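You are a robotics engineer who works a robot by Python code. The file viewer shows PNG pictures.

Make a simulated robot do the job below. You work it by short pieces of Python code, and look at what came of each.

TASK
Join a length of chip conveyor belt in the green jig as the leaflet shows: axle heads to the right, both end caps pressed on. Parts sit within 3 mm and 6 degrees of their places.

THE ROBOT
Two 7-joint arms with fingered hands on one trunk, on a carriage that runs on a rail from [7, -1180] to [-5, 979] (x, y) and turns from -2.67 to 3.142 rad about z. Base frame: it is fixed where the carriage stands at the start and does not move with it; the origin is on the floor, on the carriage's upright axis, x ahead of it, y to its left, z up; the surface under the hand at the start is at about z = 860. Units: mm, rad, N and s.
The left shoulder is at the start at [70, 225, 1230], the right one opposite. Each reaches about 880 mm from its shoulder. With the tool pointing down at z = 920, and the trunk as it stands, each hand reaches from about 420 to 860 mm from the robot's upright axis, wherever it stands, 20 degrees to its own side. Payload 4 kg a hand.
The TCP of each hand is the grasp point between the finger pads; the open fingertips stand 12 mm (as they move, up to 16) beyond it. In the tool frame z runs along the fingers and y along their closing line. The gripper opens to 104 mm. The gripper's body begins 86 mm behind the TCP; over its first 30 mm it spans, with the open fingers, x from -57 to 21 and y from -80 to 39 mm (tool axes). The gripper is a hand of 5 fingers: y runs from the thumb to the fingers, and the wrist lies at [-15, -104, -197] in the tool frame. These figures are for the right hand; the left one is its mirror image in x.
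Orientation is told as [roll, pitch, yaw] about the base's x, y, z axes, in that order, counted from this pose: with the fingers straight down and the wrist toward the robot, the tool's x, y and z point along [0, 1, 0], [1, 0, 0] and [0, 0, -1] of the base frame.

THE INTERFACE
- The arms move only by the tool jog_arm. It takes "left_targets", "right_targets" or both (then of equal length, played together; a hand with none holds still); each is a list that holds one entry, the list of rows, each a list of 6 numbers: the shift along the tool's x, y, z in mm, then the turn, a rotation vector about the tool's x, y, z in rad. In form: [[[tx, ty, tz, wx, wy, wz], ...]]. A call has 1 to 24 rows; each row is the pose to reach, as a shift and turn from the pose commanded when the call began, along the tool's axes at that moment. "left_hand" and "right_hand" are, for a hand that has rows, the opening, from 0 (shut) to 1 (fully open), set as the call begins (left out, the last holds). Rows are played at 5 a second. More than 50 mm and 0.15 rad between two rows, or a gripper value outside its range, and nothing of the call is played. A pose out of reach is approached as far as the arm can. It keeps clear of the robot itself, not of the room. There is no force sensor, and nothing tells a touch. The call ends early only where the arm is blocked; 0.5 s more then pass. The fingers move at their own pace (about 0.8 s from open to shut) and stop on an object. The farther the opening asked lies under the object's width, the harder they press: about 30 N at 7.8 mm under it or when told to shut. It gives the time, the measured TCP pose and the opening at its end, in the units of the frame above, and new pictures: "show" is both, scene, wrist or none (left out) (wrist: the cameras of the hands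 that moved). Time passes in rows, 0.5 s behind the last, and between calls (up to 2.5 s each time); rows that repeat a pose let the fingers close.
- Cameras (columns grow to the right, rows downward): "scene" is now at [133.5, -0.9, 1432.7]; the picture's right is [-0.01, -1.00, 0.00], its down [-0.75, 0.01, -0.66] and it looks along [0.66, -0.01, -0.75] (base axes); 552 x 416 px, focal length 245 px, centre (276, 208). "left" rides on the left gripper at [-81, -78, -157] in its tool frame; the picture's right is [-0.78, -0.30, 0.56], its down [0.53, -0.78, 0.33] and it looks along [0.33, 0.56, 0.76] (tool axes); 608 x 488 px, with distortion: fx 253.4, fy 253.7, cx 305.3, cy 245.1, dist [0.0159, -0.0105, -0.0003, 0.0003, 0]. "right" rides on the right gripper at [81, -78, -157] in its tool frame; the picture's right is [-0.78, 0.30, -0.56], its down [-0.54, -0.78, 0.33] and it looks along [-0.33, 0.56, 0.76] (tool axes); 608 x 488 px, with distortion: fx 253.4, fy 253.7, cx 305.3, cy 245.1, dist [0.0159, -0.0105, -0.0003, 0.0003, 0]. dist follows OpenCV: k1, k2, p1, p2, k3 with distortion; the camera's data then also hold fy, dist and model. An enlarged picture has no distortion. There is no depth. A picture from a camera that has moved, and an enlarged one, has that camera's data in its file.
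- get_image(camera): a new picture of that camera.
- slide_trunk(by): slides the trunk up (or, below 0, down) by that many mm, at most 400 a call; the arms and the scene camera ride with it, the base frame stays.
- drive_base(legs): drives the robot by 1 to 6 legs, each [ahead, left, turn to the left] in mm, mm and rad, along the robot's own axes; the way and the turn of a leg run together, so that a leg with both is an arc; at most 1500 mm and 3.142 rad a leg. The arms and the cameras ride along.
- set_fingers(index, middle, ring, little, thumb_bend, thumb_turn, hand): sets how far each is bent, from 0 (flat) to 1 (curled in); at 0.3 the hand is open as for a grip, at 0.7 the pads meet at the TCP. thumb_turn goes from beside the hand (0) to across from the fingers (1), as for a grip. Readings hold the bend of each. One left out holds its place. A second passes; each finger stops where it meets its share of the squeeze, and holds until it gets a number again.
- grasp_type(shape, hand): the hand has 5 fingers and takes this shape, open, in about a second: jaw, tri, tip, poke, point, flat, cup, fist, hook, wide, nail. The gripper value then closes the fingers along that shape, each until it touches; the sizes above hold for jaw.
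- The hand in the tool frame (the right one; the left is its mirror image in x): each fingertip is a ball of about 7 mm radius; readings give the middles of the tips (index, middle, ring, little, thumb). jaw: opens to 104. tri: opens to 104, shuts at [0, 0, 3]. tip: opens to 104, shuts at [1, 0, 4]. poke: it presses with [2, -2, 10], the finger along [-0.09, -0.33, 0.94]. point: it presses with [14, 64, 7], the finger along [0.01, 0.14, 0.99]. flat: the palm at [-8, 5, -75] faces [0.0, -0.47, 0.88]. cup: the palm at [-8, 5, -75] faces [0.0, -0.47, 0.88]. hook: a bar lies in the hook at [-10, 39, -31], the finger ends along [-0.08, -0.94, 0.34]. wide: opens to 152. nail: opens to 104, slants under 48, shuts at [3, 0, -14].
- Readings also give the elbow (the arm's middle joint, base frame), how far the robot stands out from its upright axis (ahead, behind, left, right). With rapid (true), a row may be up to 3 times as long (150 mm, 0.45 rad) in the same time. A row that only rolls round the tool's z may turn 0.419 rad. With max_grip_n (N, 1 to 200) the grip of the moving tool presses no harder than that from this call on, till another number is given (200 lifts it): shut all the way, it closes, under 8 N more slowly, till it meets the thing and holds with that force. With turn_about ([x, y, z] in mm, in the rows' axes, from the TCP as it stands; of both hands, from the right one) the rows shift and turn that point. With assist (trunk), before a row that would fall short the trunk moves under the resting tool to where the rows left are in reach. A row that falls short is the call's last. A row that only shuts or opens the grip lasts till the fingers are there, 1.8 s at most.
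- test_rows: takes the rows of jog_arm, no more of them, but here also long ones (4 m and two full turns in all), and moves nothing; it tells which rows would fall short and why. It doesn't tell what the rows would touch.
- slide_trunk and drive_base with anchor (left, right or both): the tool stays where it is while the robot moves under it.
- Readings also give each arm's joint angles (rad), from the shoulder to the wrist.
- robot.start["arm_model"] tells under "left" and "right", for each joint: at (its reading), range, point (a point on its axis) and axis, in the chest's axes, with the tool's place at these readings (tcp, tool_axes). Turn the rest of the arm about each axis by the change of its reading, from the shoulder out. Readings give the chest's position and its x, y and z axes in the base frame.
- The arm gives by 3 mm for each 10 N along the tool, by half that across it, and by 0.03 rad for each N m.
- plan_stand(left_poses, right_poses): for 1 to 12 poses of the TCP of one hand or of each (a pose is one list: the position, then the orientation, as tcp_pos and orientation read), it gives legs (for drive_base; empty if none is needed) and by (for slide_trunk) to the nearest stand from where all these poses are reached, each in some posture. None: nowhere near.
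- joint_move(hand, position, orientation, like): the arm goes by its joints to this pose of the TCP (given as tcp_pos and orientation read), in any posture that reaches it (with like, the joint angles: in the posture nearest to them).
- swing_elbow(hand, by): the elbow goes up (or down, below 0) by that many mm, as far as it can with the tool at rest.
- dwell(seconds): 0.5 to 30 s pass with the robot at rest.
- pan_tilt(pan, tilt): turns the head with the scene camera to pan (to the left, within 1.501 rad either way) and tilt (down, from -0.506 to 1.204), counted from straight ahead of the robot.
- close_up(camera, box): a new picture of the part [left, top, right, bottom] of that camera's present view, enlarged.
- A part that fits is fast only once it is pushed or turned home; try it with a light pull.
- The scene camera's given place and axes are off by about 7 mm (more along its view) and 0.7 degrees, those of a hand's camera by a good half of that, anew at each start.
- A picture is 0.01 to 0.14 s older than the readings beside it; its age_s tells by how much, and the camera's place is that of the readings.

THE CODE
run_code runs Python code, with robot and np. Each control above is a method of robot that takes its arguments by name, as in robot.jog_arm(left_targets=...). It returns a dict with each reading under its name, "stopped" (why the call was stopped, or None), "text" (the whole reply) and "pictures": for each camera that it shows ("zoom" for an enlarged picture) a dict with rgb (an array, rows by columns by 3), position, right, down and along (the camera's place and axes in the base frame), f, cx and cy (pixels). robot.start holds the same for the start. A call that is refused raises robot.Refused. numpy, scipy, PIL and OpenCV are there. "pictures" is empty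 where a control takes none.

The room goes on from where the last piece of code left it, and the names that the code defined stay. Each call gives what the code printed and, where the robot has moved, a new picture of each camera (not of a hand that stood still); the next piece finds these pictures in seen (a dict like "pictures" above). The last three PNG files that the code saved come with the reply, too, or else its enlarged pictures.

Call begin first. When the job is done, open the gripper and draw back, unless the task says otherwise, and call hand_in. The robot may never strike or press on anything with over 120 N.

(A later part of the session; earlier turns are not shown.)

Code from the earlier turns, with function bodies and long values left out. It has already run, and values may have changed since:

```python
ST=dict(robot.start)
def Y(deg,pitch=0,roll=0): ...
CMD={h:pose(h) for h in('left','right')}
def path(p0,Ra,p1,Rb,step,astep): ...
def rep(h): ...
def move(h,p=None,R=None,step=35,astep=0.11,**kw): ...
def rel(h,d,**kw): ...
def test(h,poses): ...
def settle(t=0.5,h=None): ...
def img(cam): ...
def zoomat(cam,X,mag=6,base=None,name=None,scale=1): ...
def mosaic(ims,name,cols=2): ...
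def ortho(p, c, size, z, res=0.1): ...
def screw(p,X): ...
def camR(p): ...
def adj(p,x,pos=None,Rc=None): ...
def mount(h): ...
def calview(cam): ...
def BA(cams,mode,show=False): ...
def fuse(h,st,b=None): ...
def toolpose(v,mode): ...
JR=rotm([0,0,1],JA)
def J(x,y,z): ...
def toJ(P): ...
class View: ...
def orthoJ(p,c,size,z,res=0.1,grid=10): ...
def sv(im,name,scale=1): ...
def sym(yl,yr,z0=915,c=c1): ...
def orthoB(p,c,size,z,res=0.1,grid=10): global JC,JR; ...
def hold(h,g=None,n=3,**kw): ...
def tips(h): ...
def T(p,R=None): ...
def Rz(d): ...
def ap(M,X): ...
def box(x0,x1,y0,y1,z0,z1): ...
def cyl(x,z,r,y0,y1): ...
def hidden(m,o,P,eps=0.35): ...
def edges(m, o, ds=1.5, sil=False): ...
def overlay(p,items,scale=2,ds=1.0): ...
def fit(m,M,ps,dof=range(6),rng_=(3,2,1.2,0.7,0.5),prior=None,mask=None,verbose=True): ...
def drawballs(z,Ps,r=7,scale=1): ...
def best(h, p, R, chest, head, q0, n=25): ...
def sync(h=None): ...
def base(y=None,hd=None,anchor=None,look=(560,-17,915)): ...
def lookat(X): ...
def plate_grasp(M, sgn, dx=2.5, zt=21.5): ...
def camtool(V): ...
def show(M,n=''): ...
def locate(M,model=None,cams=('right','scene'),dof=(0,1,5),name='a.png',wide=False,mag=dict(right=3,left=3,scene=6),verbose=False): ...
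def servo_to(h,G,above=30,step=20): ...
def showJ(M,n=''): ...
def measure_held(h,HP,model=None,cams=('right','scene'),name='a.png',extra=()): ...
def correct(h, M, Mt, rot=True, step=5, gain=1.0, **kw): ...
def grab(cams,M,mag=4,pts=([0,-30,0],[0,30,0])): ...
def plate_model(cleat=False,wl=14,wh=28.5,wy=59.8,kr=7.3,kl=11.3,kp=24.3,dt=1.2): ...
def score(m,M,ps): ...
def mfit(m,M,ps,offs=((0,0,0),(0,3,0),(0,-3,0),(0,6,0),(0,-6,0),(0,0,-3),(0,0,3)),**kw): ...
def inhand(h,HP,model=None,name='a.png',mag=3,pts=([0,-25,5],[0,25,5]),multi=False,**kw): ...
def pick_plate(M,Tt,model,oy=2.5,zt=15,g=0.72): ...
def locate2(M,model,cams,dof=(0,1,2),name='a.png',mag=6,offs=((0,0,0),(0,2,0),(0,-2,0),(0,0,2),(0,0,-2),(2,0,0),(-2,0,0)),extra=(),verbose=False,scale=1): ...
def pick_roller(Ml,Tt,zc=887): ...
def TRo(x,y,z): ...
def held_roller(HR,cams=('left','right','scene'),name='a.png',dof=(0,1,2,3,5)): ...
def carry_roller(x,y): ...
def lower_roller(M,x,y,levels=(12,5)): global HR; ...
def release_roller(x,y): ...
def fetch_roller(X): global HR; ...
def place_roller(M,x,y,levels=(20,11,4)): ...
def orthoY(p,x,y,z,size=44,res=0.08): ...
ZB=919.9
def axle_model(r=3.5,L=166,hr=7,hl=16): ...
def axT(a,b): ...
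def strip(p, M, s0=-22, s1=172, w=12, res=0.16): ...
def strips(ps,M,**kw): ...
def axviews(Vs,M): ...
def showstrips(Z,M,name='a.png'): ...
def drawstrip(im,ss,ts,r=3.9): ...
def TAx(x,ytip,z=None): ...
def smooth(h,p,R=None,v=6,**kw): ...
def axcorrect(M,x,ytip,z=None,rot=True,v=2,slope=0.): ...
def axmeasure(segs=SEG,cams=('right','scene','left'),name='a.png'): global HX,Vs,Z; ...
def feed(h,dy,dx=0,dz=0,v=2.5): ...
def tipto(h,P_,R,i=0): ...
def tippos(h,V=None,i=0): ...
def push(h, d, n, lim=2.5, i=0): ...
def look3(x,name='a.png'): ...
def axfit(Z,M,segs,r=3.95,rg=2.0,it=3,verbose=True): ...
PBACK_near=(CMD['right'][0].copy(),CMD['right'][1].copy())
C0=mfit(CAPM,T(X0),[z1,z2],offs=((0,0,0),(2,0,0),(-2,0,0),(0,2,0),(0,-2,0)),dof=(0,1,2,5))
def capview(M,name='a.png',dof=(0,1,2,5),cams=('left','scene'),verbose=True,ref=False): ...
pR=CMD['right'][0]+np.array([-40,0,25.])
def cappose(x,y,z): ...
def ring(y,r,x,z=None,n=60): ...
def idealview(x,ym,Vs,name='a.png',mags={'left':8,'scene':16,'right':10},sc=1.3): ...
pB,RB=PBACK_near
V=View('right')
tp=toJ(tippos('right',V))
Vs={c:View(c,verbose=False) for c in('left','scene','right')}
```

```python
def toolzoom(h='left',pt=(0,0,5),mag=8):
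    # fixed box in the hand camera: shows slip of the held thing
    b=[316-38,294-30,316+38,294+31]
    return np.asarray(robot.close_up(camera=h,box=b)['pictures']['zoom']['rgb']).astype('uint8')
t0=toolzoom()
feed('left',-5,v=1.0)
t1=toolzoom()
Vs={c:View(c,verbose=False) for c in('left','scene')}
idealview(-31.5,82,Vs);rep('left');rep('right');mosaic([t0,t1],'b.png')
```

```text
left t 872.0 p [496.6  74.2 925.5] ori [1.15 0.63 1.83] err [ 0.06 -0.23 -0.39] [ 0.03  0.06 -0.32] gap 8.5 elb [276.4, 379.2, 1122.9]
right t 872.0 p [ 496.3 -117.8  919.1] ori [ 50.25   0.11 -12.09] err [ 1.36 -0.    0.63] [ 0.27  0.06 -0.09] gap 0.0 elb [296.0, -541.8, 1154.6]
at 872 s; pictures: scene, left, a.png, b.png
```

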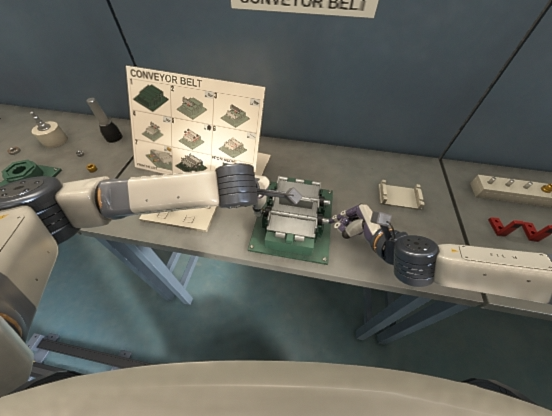

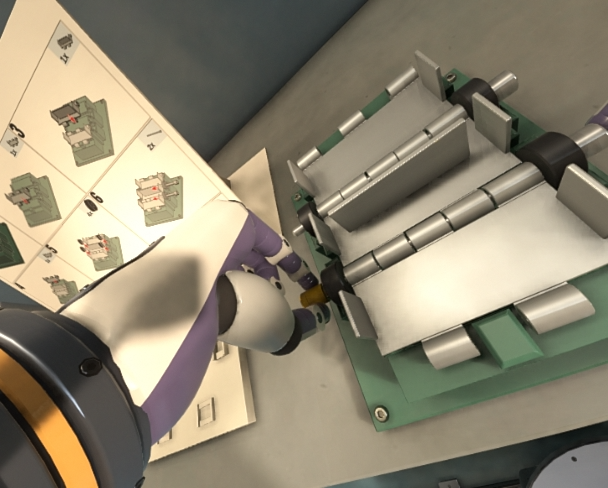

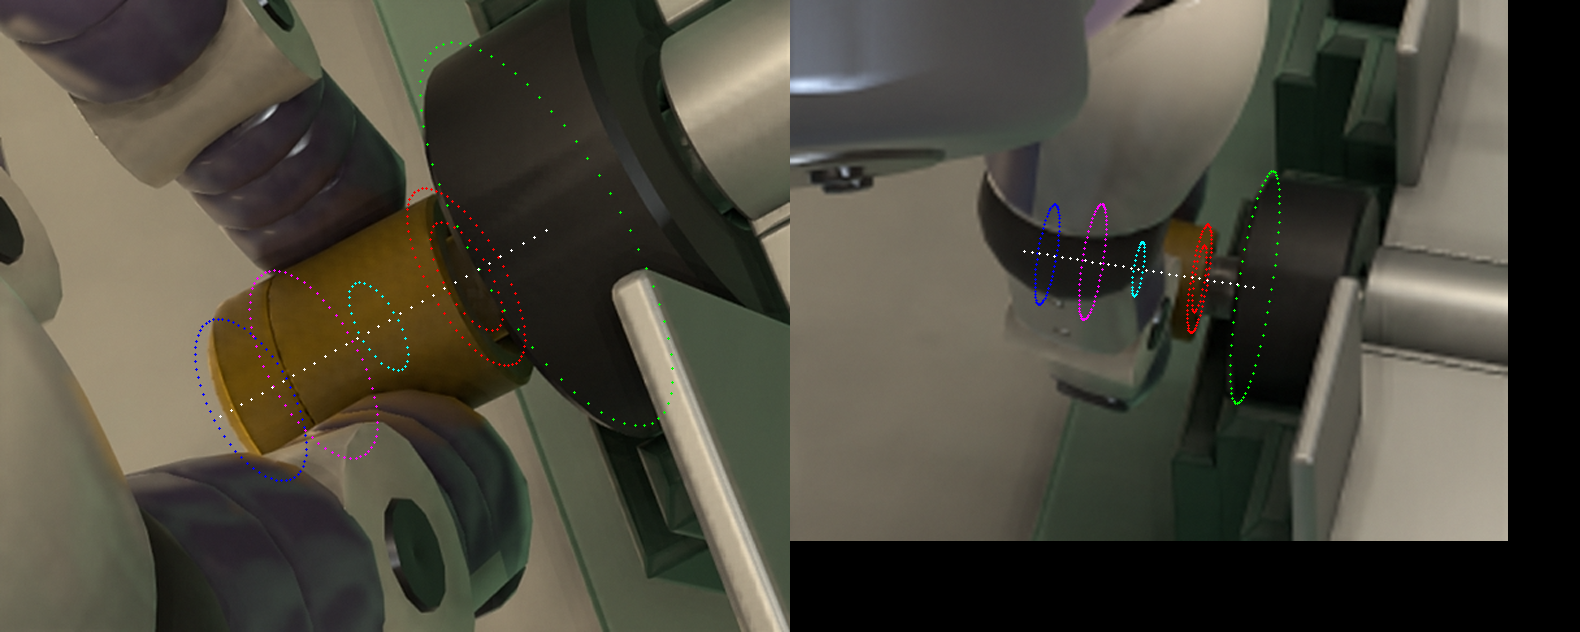

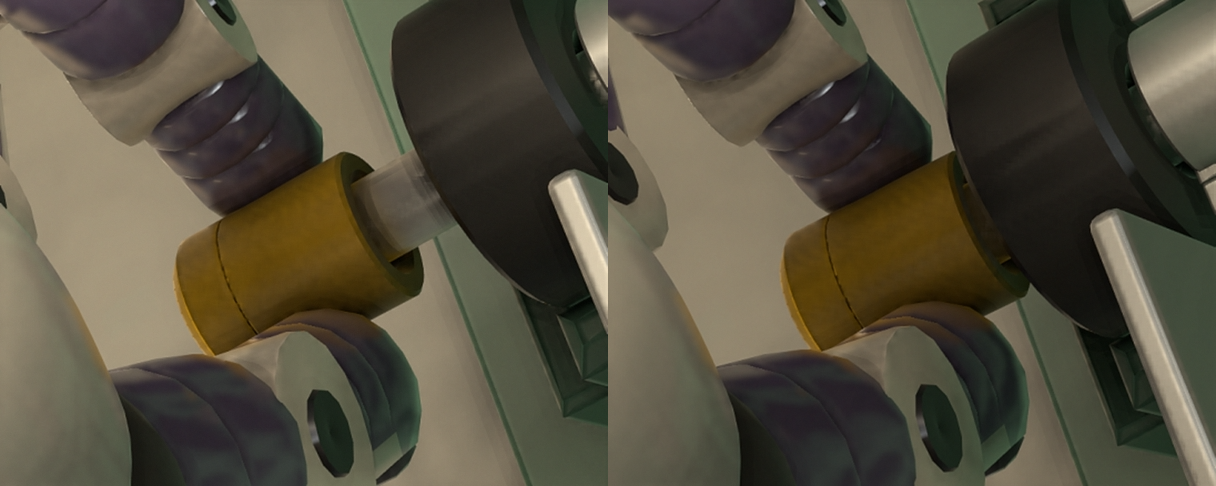

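```python
t0=t1
feed('left',-2,v=0.8);t1=toolzoom();rep('left')
feed('left',-2,v=0.8);t2=toolzoom();rep('left')
Vs={c:View(c,verbose=False) for c in('left','scene')}
idealview(-31.5,78,Vs);rep('right');mosaic([t0,t1,t2],'b.png',3)
```

```text
left t 873.9 p [495.1  72.3 925.3] ori [1.15 0.63 1.83] err [-1.46 -0.13 -0.59] [ 0.03  0.06 -0.32] gap 9.3 elb [275.3, 378.9, 1122.8]
left t 875.7 p [496.4  70.5 925.5] ori [1.15 0.63 1.83] err [-0.18  0.07 -0.39] [ 0.03  0.06 -0.32] gap 9.1 elb [277.9, 377.0, 1124.2]
right t 875.7 p [ 496.4 -117.9  919. ] ori [ 50.25   0.11 -12.09] err [ 1.46 -0.1   0.53] [ 0.27  0.06 -0.09] gap 0.0 elb [296.0, -541.8, 1154.6]
at 876 s; pictures: scene, left, a.png, b.png
```

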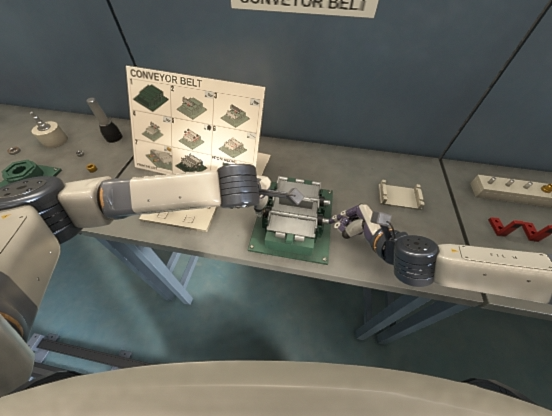

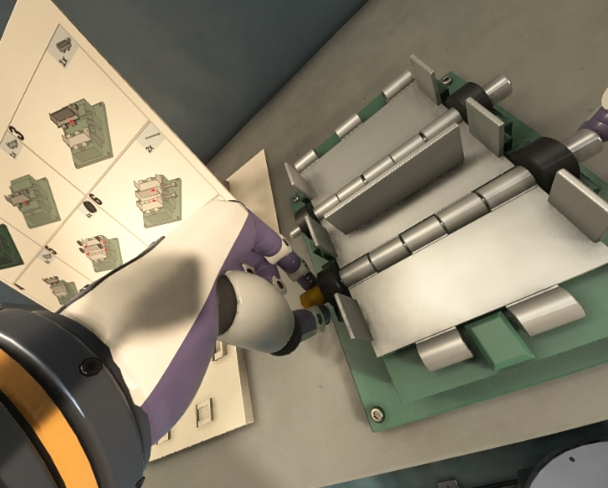

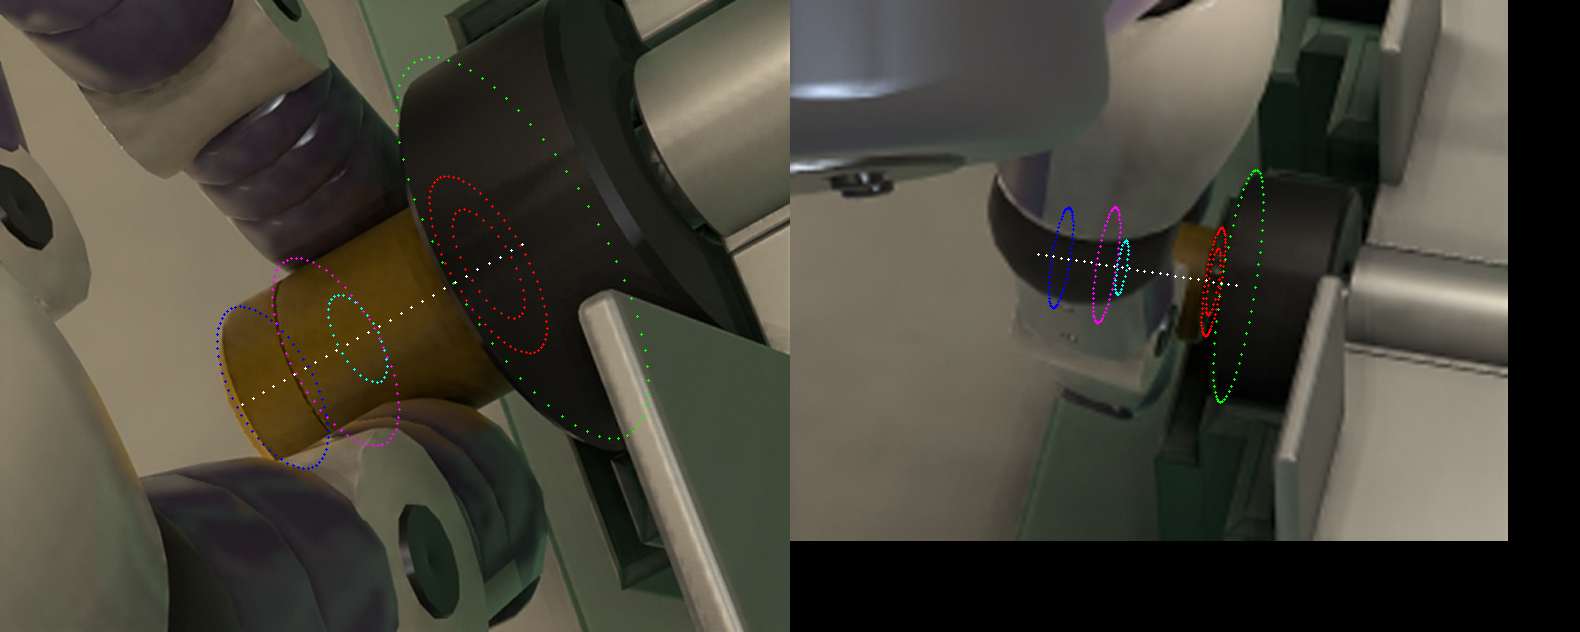

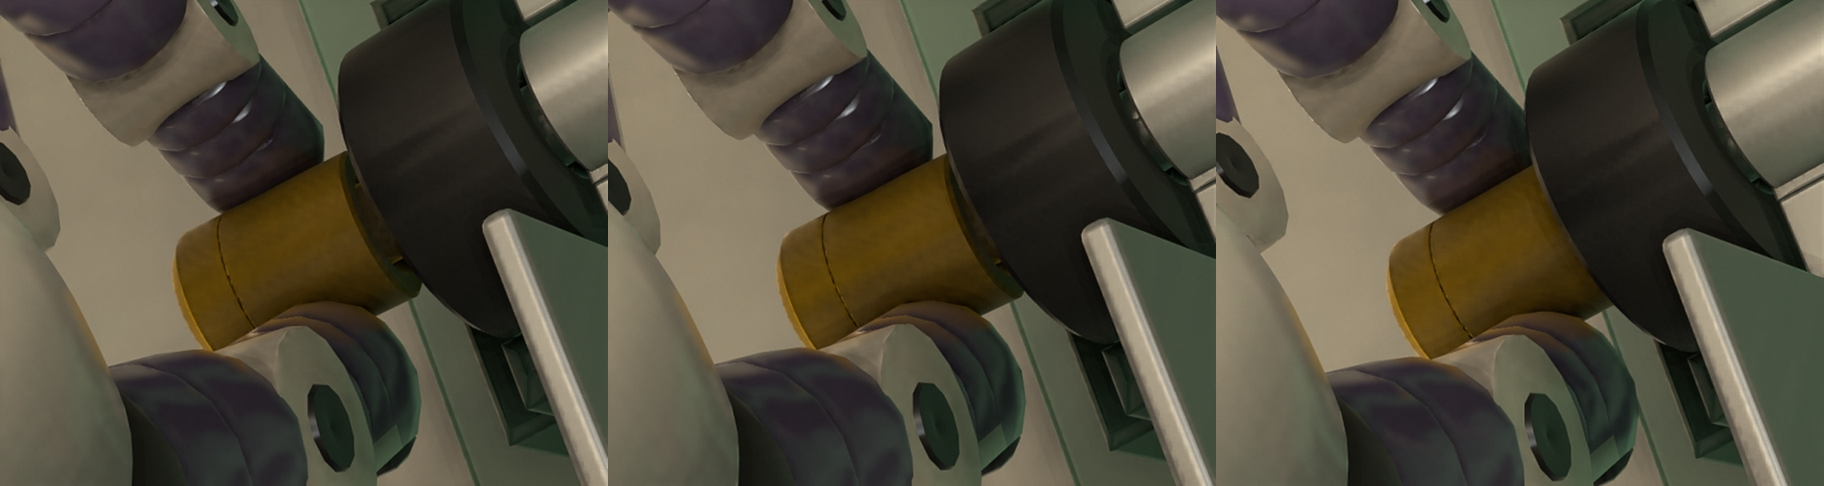

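```python
t0=t2
feed('left',-2,v=0.8);t1=toolzoom();rep('left')
Vs={c:View(c,verbose=False) for c in('left','scene')}
idealview(-31.5,77,Vs);rep('right');mosaic([t0,t1],'b.png',2)
```

```text
left t 877.1 p [497.9  68.3 926. ] ori [1.15 0.63 1.83] err [ 1.31 -0.13  0.11] [ 0.03  0.06 -0.32] gap 9.2 elb [280.8, 374.2, 1126.7]
right t 877.1 p [ 496.3 -117.9  919.1] ori [ 50.25   0.11 -12.09] err [ 1.36 -0.1   0.63] [ 0.27  0.06 -0.09] gap 0.0 elb [296.0, -541.8, 1154.6]
at 877 s; pictures: scene, a.png, b.png
```

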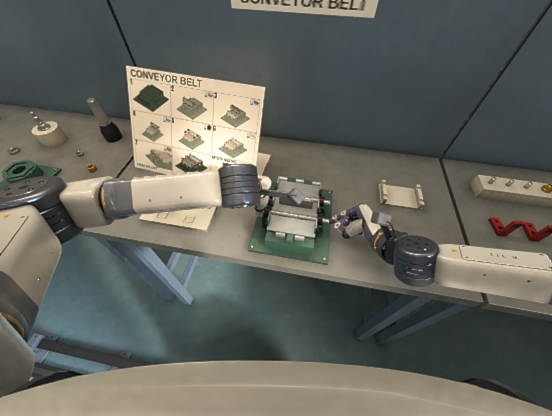

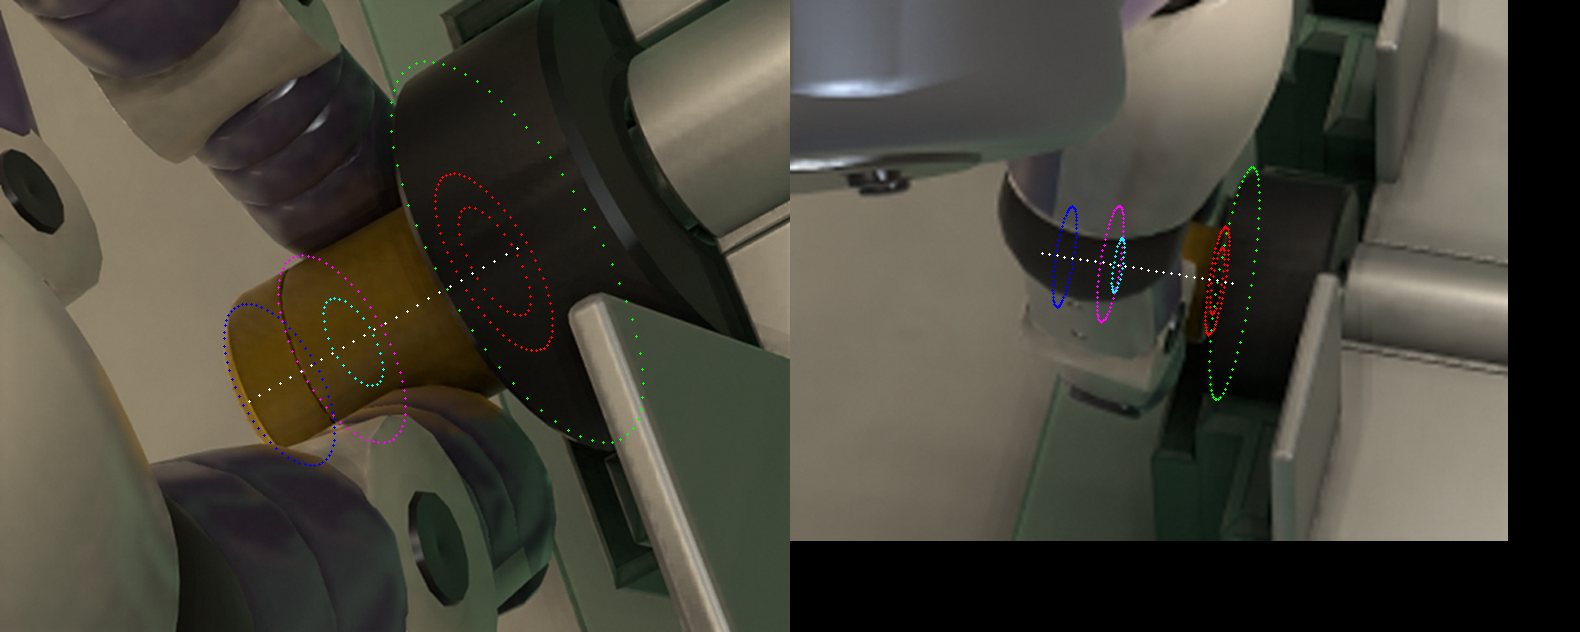

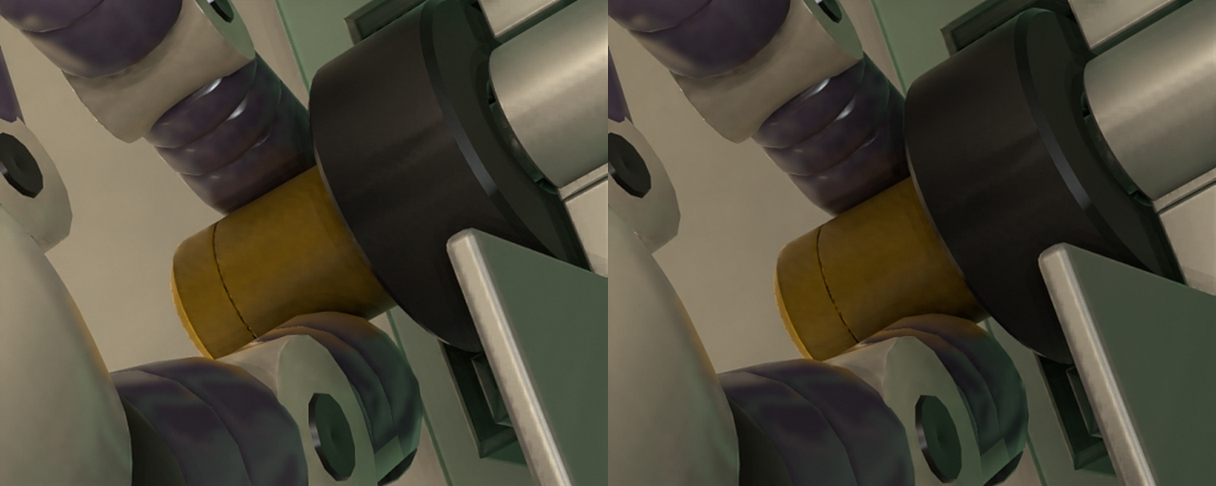

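```python
def headzoom(x):
    V=View('right',verbose=False);z=V.zoom(J(x,-82,ZB),7);return np.asarray(z['rgb']).astype('uint8')
t0=t1;h0=headzoom(-31.5)
feed('left',4,v=0.8);t1=toolzoom();rep('left');h1=headzoom(-31.5)
Vs={c:View(c,verbose=False) for c in('left','scene')}
idealview(-31.5,77,Vs);mosaic([t0,t1,h0,h1],'b.png',2)
```

```text
left t 879.5 p [495.9  72.8 924.1] ori [1.09 0.57 1.95] err [-0.66  0.37 -1.79] [-0.03  0.   -0.2 ] gap 9.1 elb [275.9, 379.7, 1122.8]
at 880 s; pictures: scene, left, a.png, b.png
```

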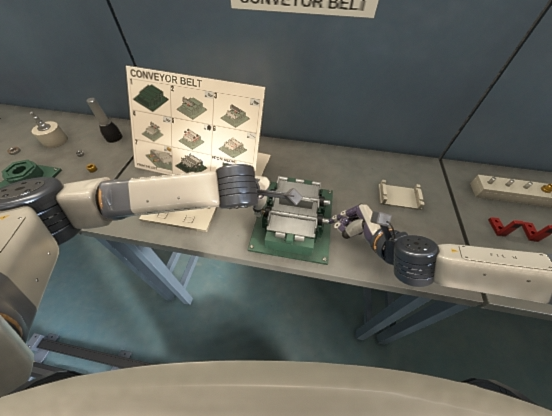

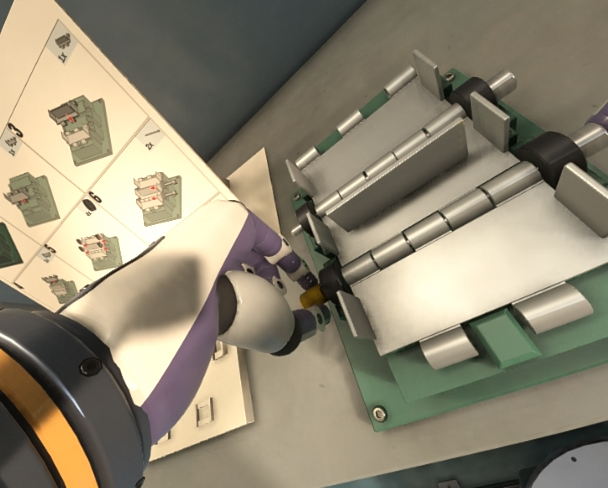

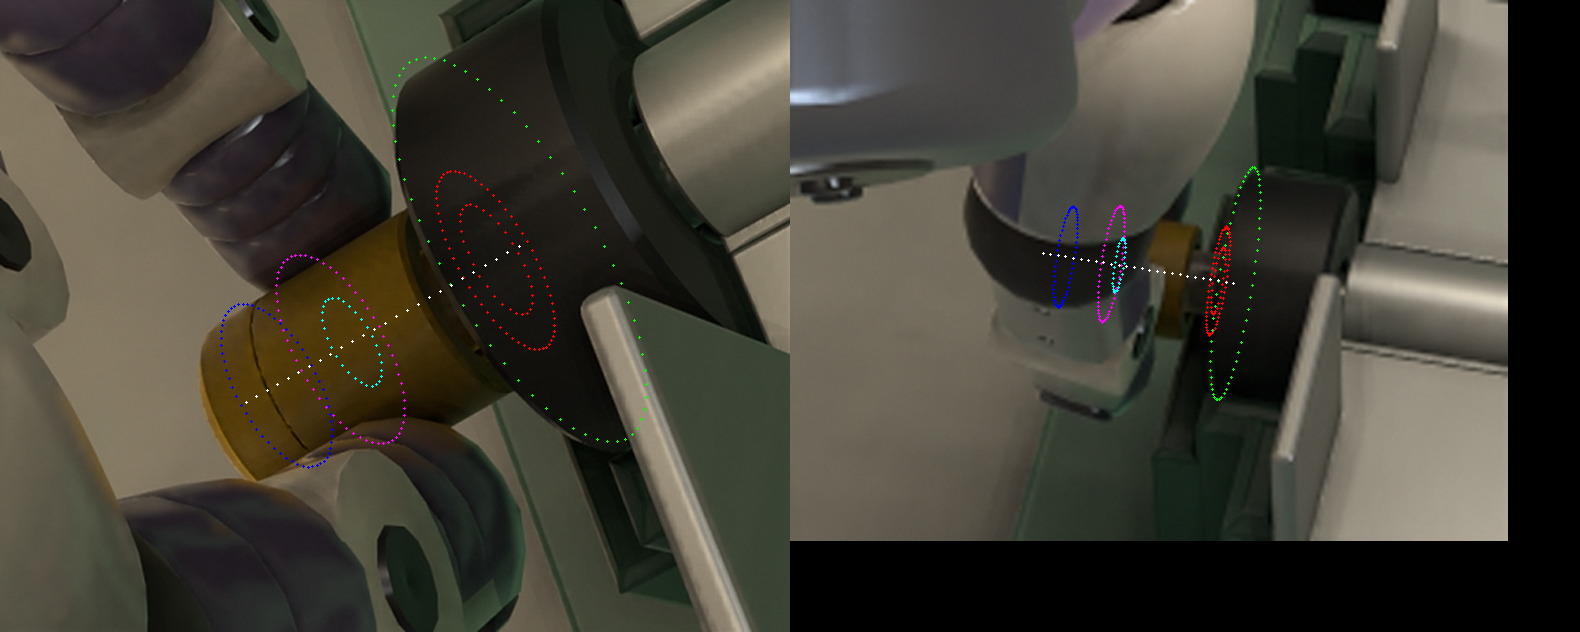

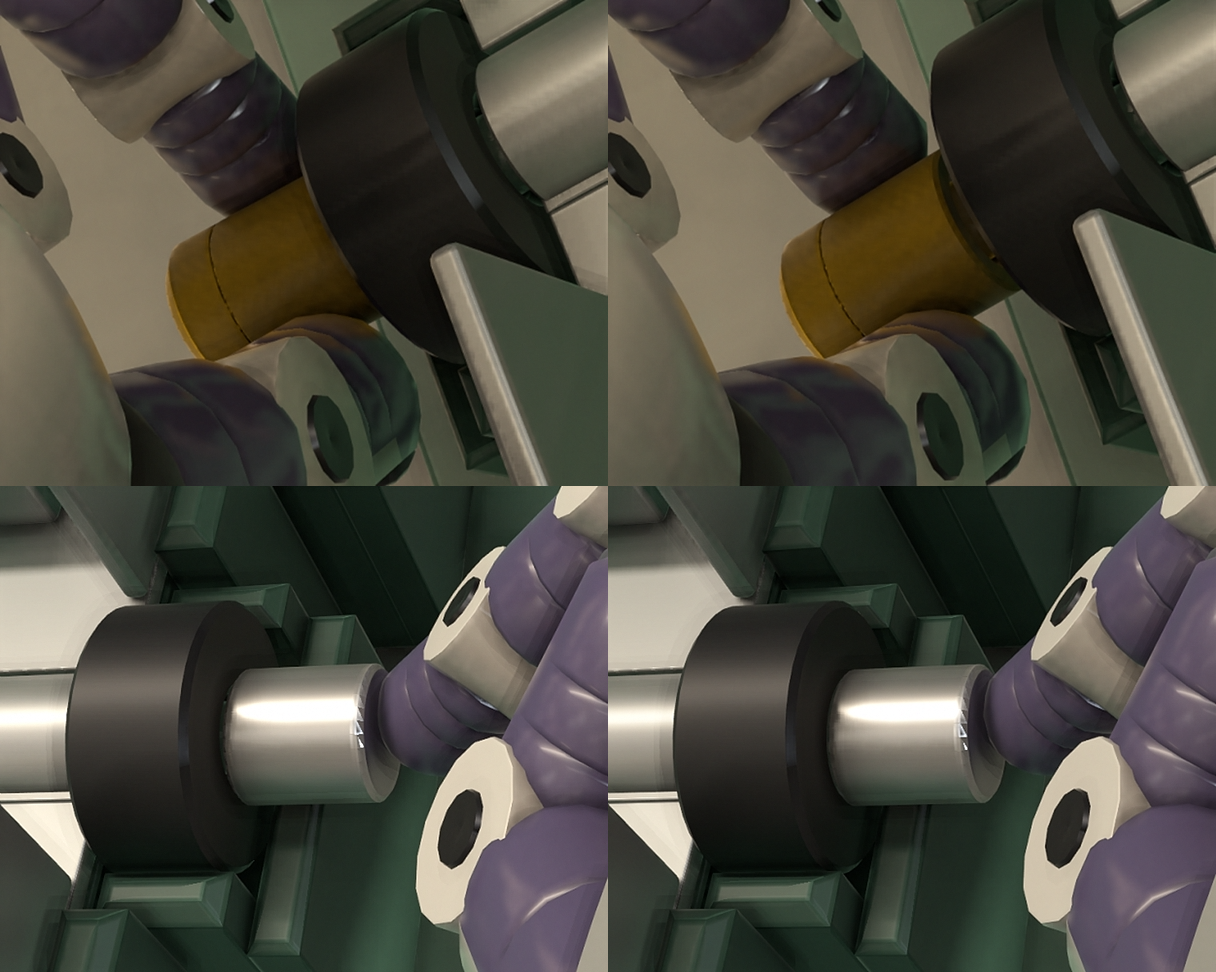

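```python
feed('left',-3.6,dz=0.3,v=0.8)
hold('left',24/104,n=6,force=5)
smooth('left',CMD['left'][0]+JR@np.array([0,14,0.]),v=3,quiet=True)
smooth('left',CMD['left'][0]+JR@np.array([0,25,25.]),v=8,quiet=True);settle()
Vs={c:View(c,verbose=False) for c in('left','scene')}
idealview(-31.5,77,Vs)
```

```text
at 888 s; pictures: scene, left, a.png
```

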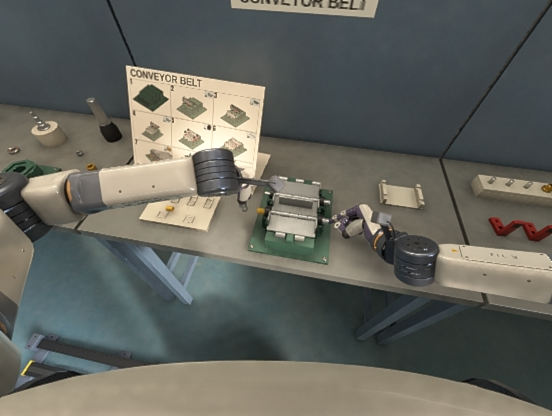

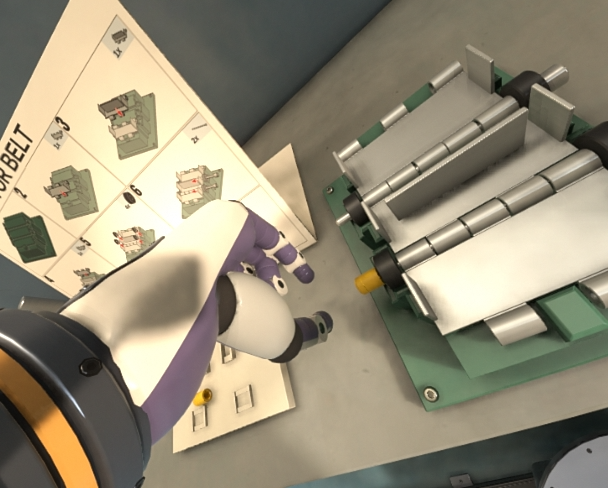

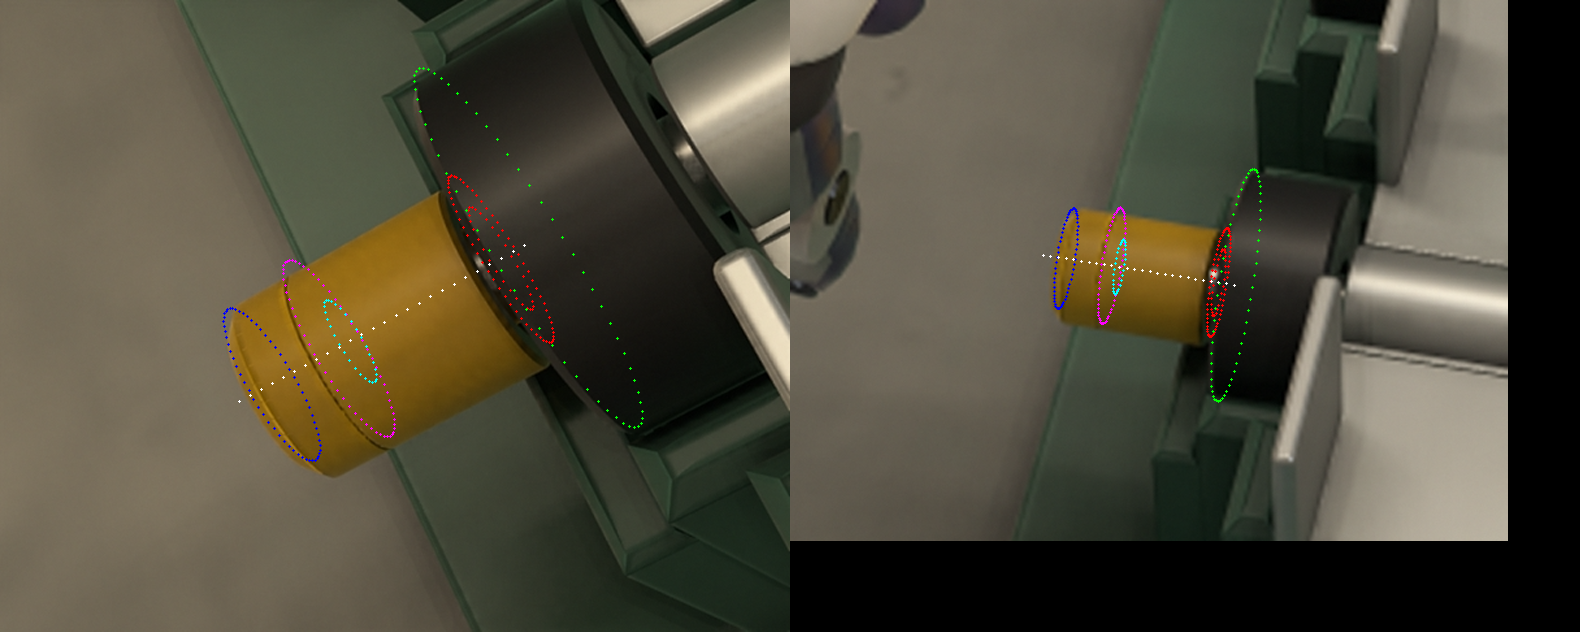

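```python
PBACK_near=(CMD['right'][0].copy(),CMD['right'][1].copy())
feed('right',-20,v=6)
move('right',pR,Y(8,0,50),quiet=True)
RG=Y(0.5,8)
move('left',np.array([482,150,960.]),RG,quiet=True)
move('left',C0[:3,3]+[1,0,60],RG,quiet=True)
hold('left',21.5/104,n=2,force=4)
smooth('left',C0[:3,3]+[1,0,22],v=10,quiet=True);settle()
lookat((500,200,900))
Mn,Tt,Vs,zs=capview(C0,cams=('left','scene','right'));rep('left')
```

```text
cap [480.63 338.05 878.12] [0.   0.   1.11]
tips in cap frame [[ 16.94  -0.35  15.6 ]
 [-19.06   0.32  20.99]] gap 21.1
cap in tool [ 0.2   3.16 21.87] [179.98   7.89  89.42]
left t 897.5 p [481.1 337.9 900. ] ori [0.   7.79 0.52] err [-0.72  0.13 -0.39] [ 0.   -0.21  0.02] gap 21.1 elb [124.6, 495.1, 1168.7]
at 898 s; pictures: scene, right, left, a.png
```

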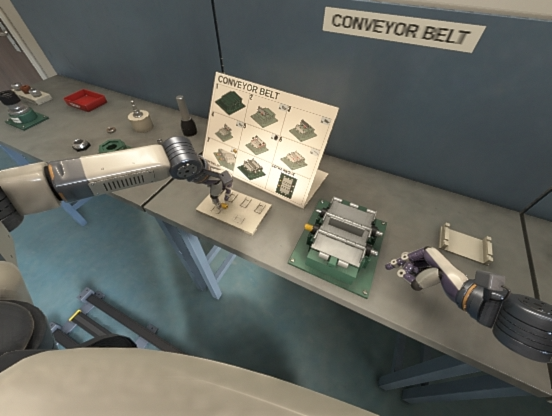

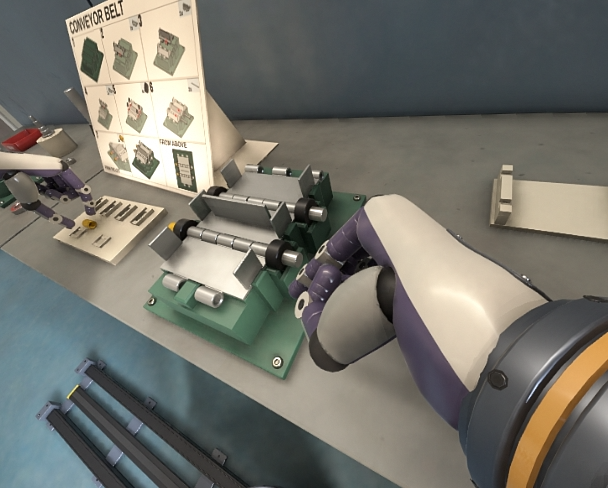

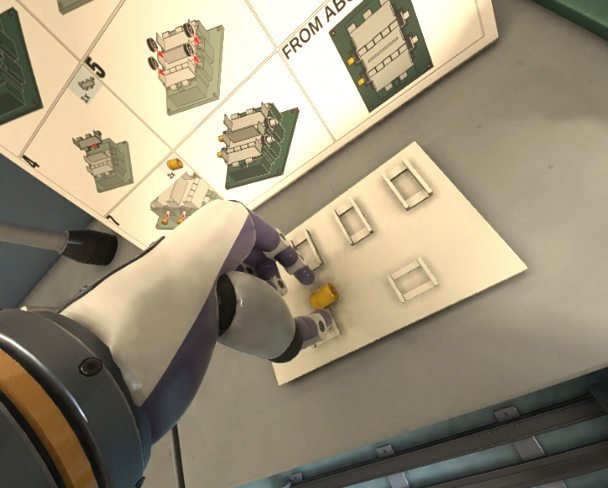

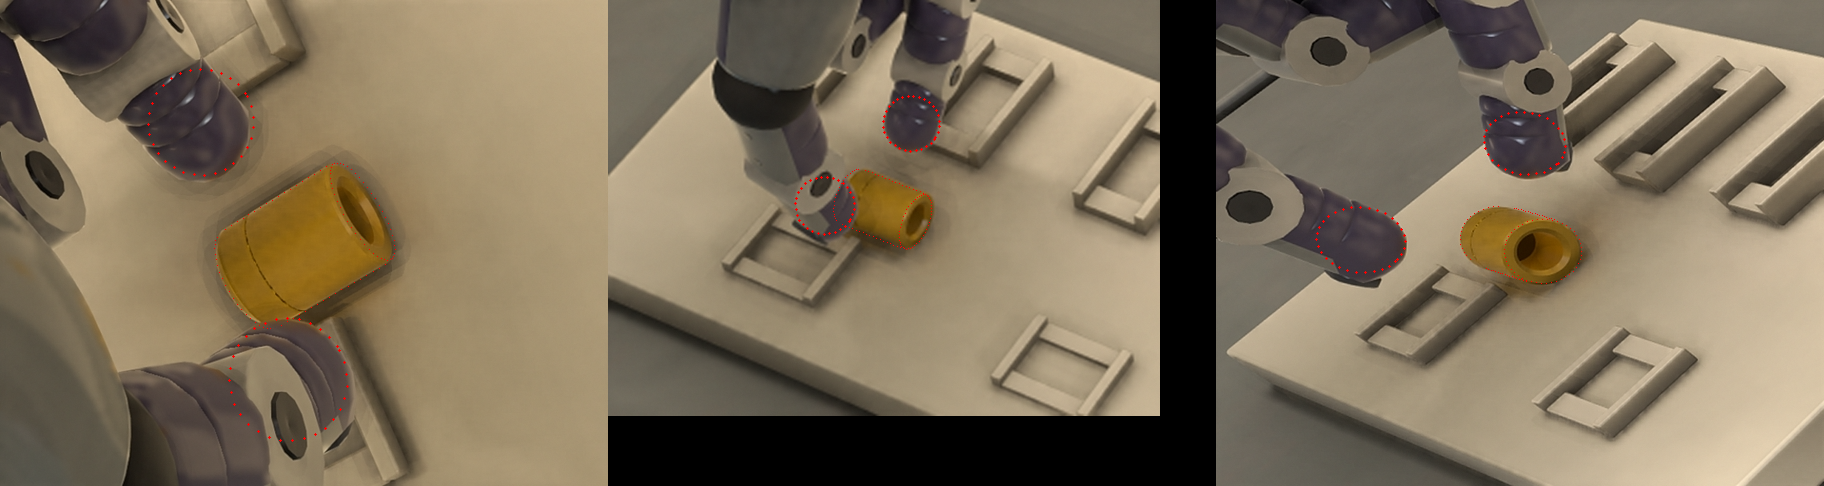

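```python
C0=Mn
smooth('left',np.array([482.0,338.2,885.6]),v=4,quiet=True);settle(0.5);rep('left')
hold('left',10/104,n=6,force=3);print(ST['left_finger_gap'])
Mn,Tt,Vs,zs=capview(C0,cams=('left','scene','right'));rep('left')
```

```text
left t 899.4 p [482.1 338.3 887.4] ori [-0.11  7.85  0.57] err [0.1 0.1 1.8] [-0.11 -0.15  0.09] gap 21.0 elb [123.2, 491.8, 1161.5]
13.1
cap [478.78 337.42 878.6 ] [ 0.    0.   -0.09]
tips in cap frame [[ 12.93   0.89   2.45]
 [-12.25   0.53   5.77]] gap 13.1
cap in tool [-1.15 -1.38  7.12] [-179.82    7.95   90.62]
left t 901.5 p [481.4 338.1 886.2] ori [-0.11  7.96  0.52] err [-0.6 -0.1  0.6] [-0.11 -0.04  0.03] gap 13.1 elb [124.4, 491.4, 1161.0]
at 902 s; pictures: scene, left, a.png
```

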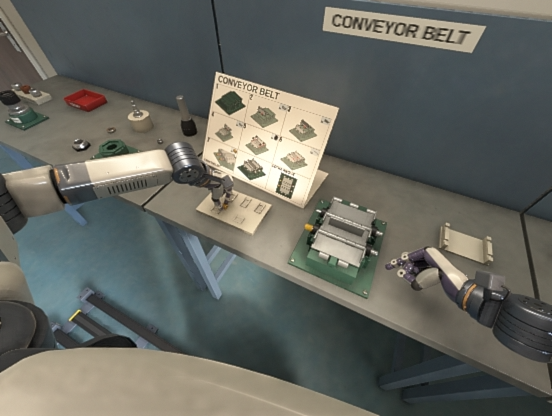

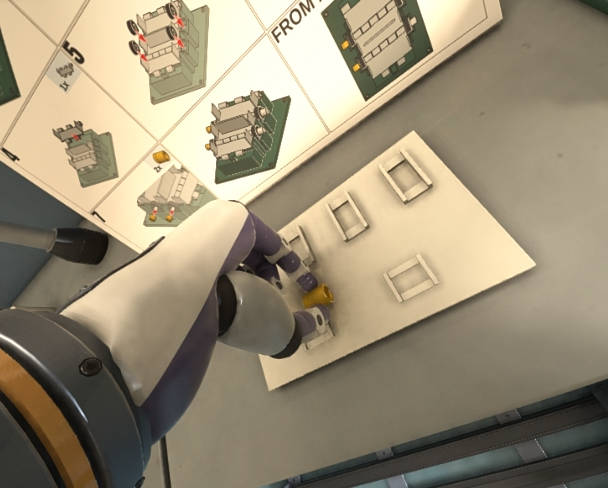

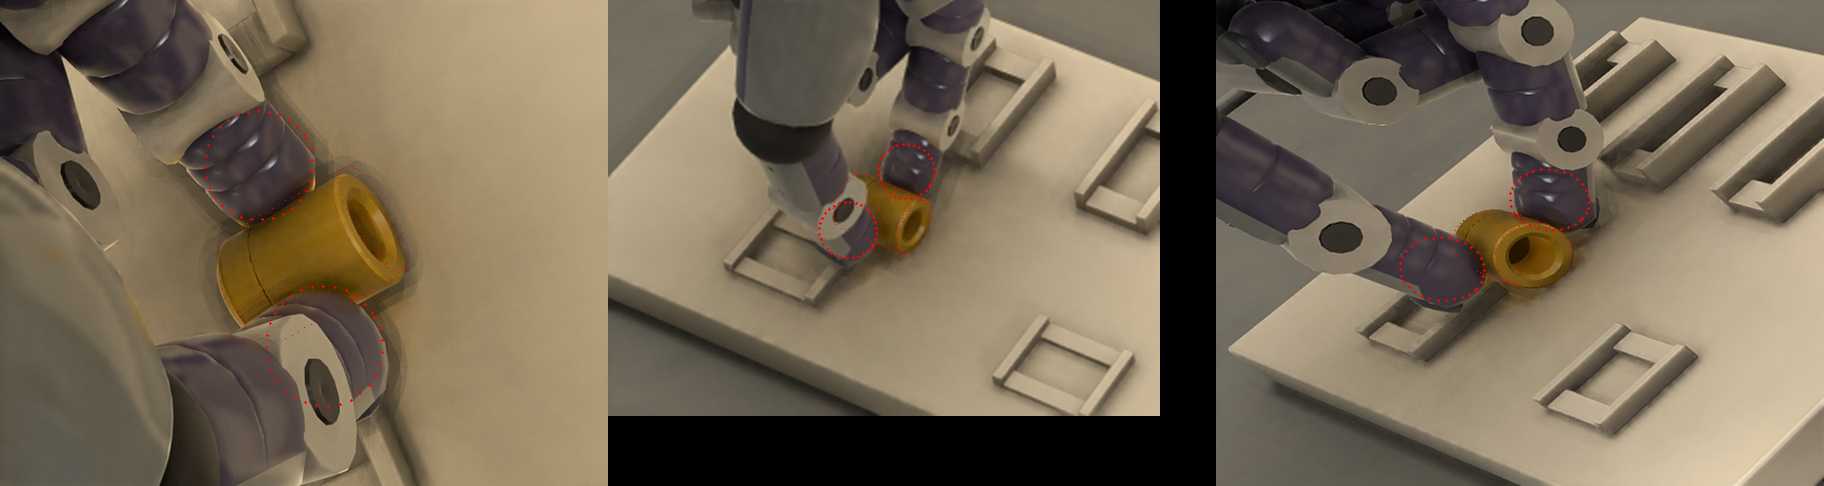

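```python
smooth('left',CMD['left'][0]+np.array([0,0,1.2]),v=2,quiet=True)
smooth('left',CMD['left'][0]+np.array([0,-22,0]),v=3,quiet=True)
smooth('left',CMD['left'][0]+np.array([0,0,-1.4]),v=2,quiet=True);settle(0.5)
hold('left',19/104,n=5,force=5)
smooth('left',CMD['left'][0]+np.array([0,0,1.5]),v=2,quiet=True);settle(0.5)
Mn,Tt,Vs,zs=capview(T([0,-22,0])@Mn,cams=('left','scene','right'));rep('left')
```

```text
cap [478.61 315.56 878.55] [ 0.   0.  -1.4]
tips in cap frame [[ 15.77   1.1    1.94]
 [-15.2    0.16   6.34]] gap 18.1
cap in tool [-0.76 -0.39  8.09] [-179.63    7.88   91.94]
left t 909.2 p [480.  316.7 886.6] ori [-0.11  7.85  0.52] err [-2.   0.5 -0.3] [-0.11 -0.15  0.03] gap 18.1 elb [134.0, 489.5, 1161.3]
at 909 s; pictures: scene, left, a.png
```

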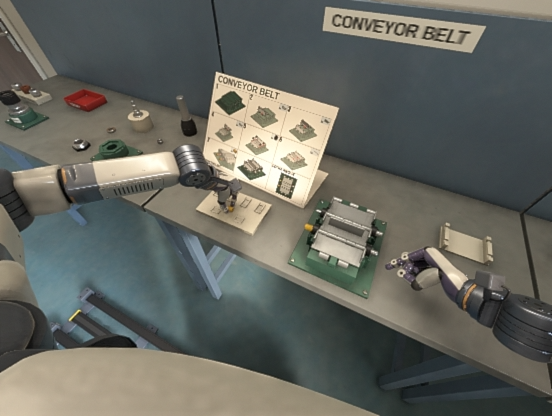

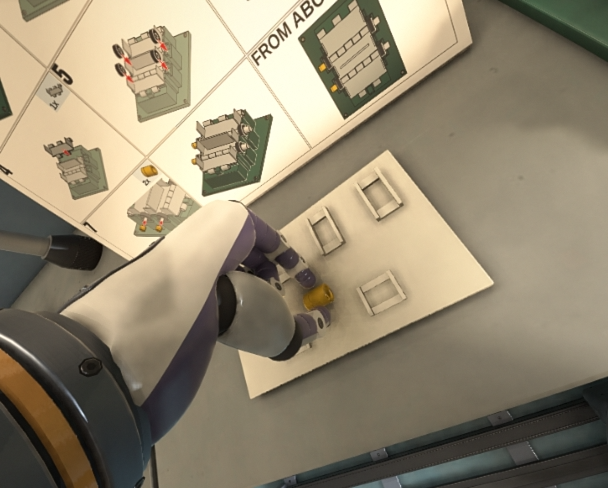

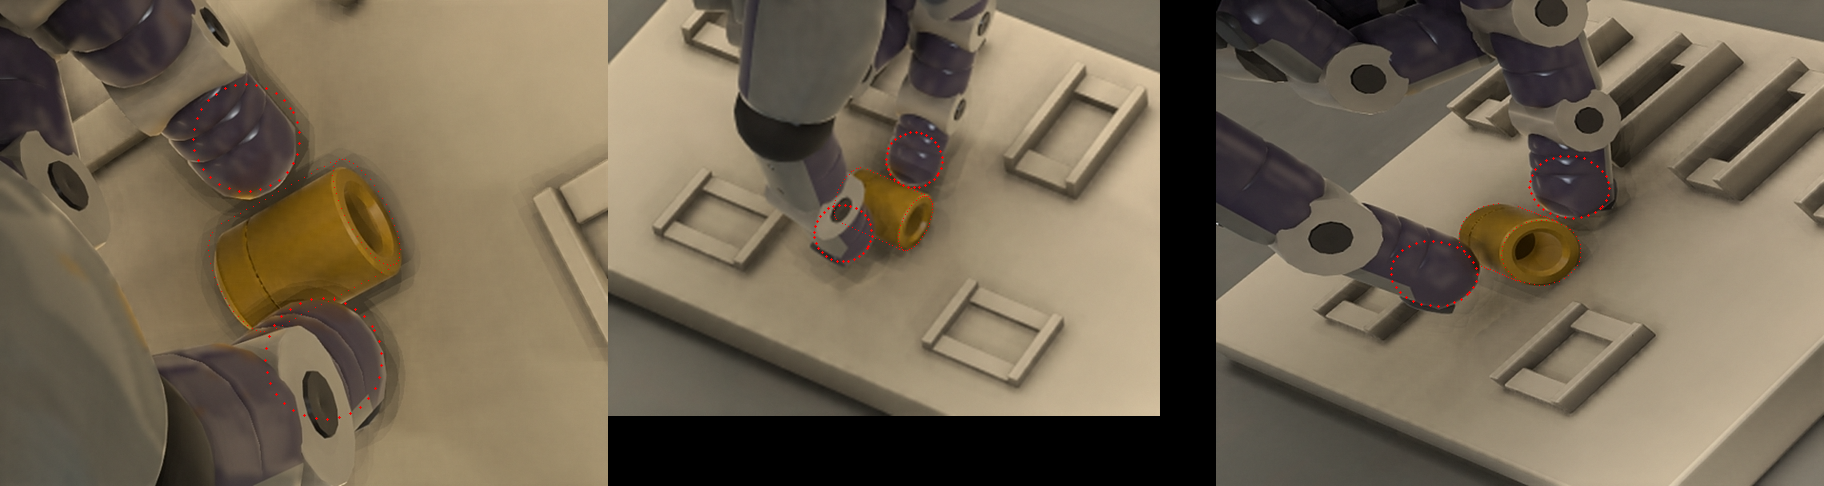

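```python
smooth('left',np.array([480.0,316.6,887.0]),Y(-0.8,0.5),v=0.3,quiet=True)
smooth('left',np.array([479.6,316.6,883.3]),v=1.5,quiet=True);settle(0.5);rep('left')
hold('left',9/104,n=7,force=5);settle(0.5)
Mn,Tt,Vs,zs=capview(Mn,cams=('left','right'),dof=(0,1,2,5),name='b.png');rep('left')
smooth('left',CMD['left'][0]+np.array([0,0,8.5]),v=2,quiet=True);settle(2)
Mn,Tt,Vs,zs=capview(T([0,0,6])@Mn,cams=('left','right'),dof=(0,1,2,3,5));rep('left')
```

```text
left t 913.3 p [479.  316.1 883.9] ori [-0.11  0.63 -0.69] err [-0.6 -0.5  0.6] [-0.11  0.13  0.11] gap 20.5 elb [112.4, 497.9, 1158.4]
cap [478.19 316.24 878.02] [ 0.    0.   -1.48]
tips in cap frame [[ 11.88  -0.24   1.42]
 [-11.82   1.05   3.96]] gap 14.1
cap in tool [-0.9  -0.26  5.84] [-179.85    0.57   90.76]
left t 915.7 p [478.9 316.4 883.7] ori [-0.11  0.63 -0.69] err [-0.7 -0.2  0.4] [-0.11  0.13  0.11] gap 14.1 elb [112.4, 497.9, 1158.4]
cap [477.68 317.19 884.18] [-0.31 -0.01 -1.55]
tips in cap frame [[ 11.35  -0.61   2.28]
 [-12.34   0.61   4.91]] gap 14.0
cap in tool [-0.52  0.29  6.74] [179.82   0.78  90.9 ]
left t 919.2 p [478.6 318.  891.3] ori [-0.11  0.74 -0.69] err [-1.   1.4 -0.5] [-0.11  0.25  0.11] gap 14.0 elb [111.8, 495.9, 1164.1]
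at 919 s; pictures: scene, left, b.png, a.png
```

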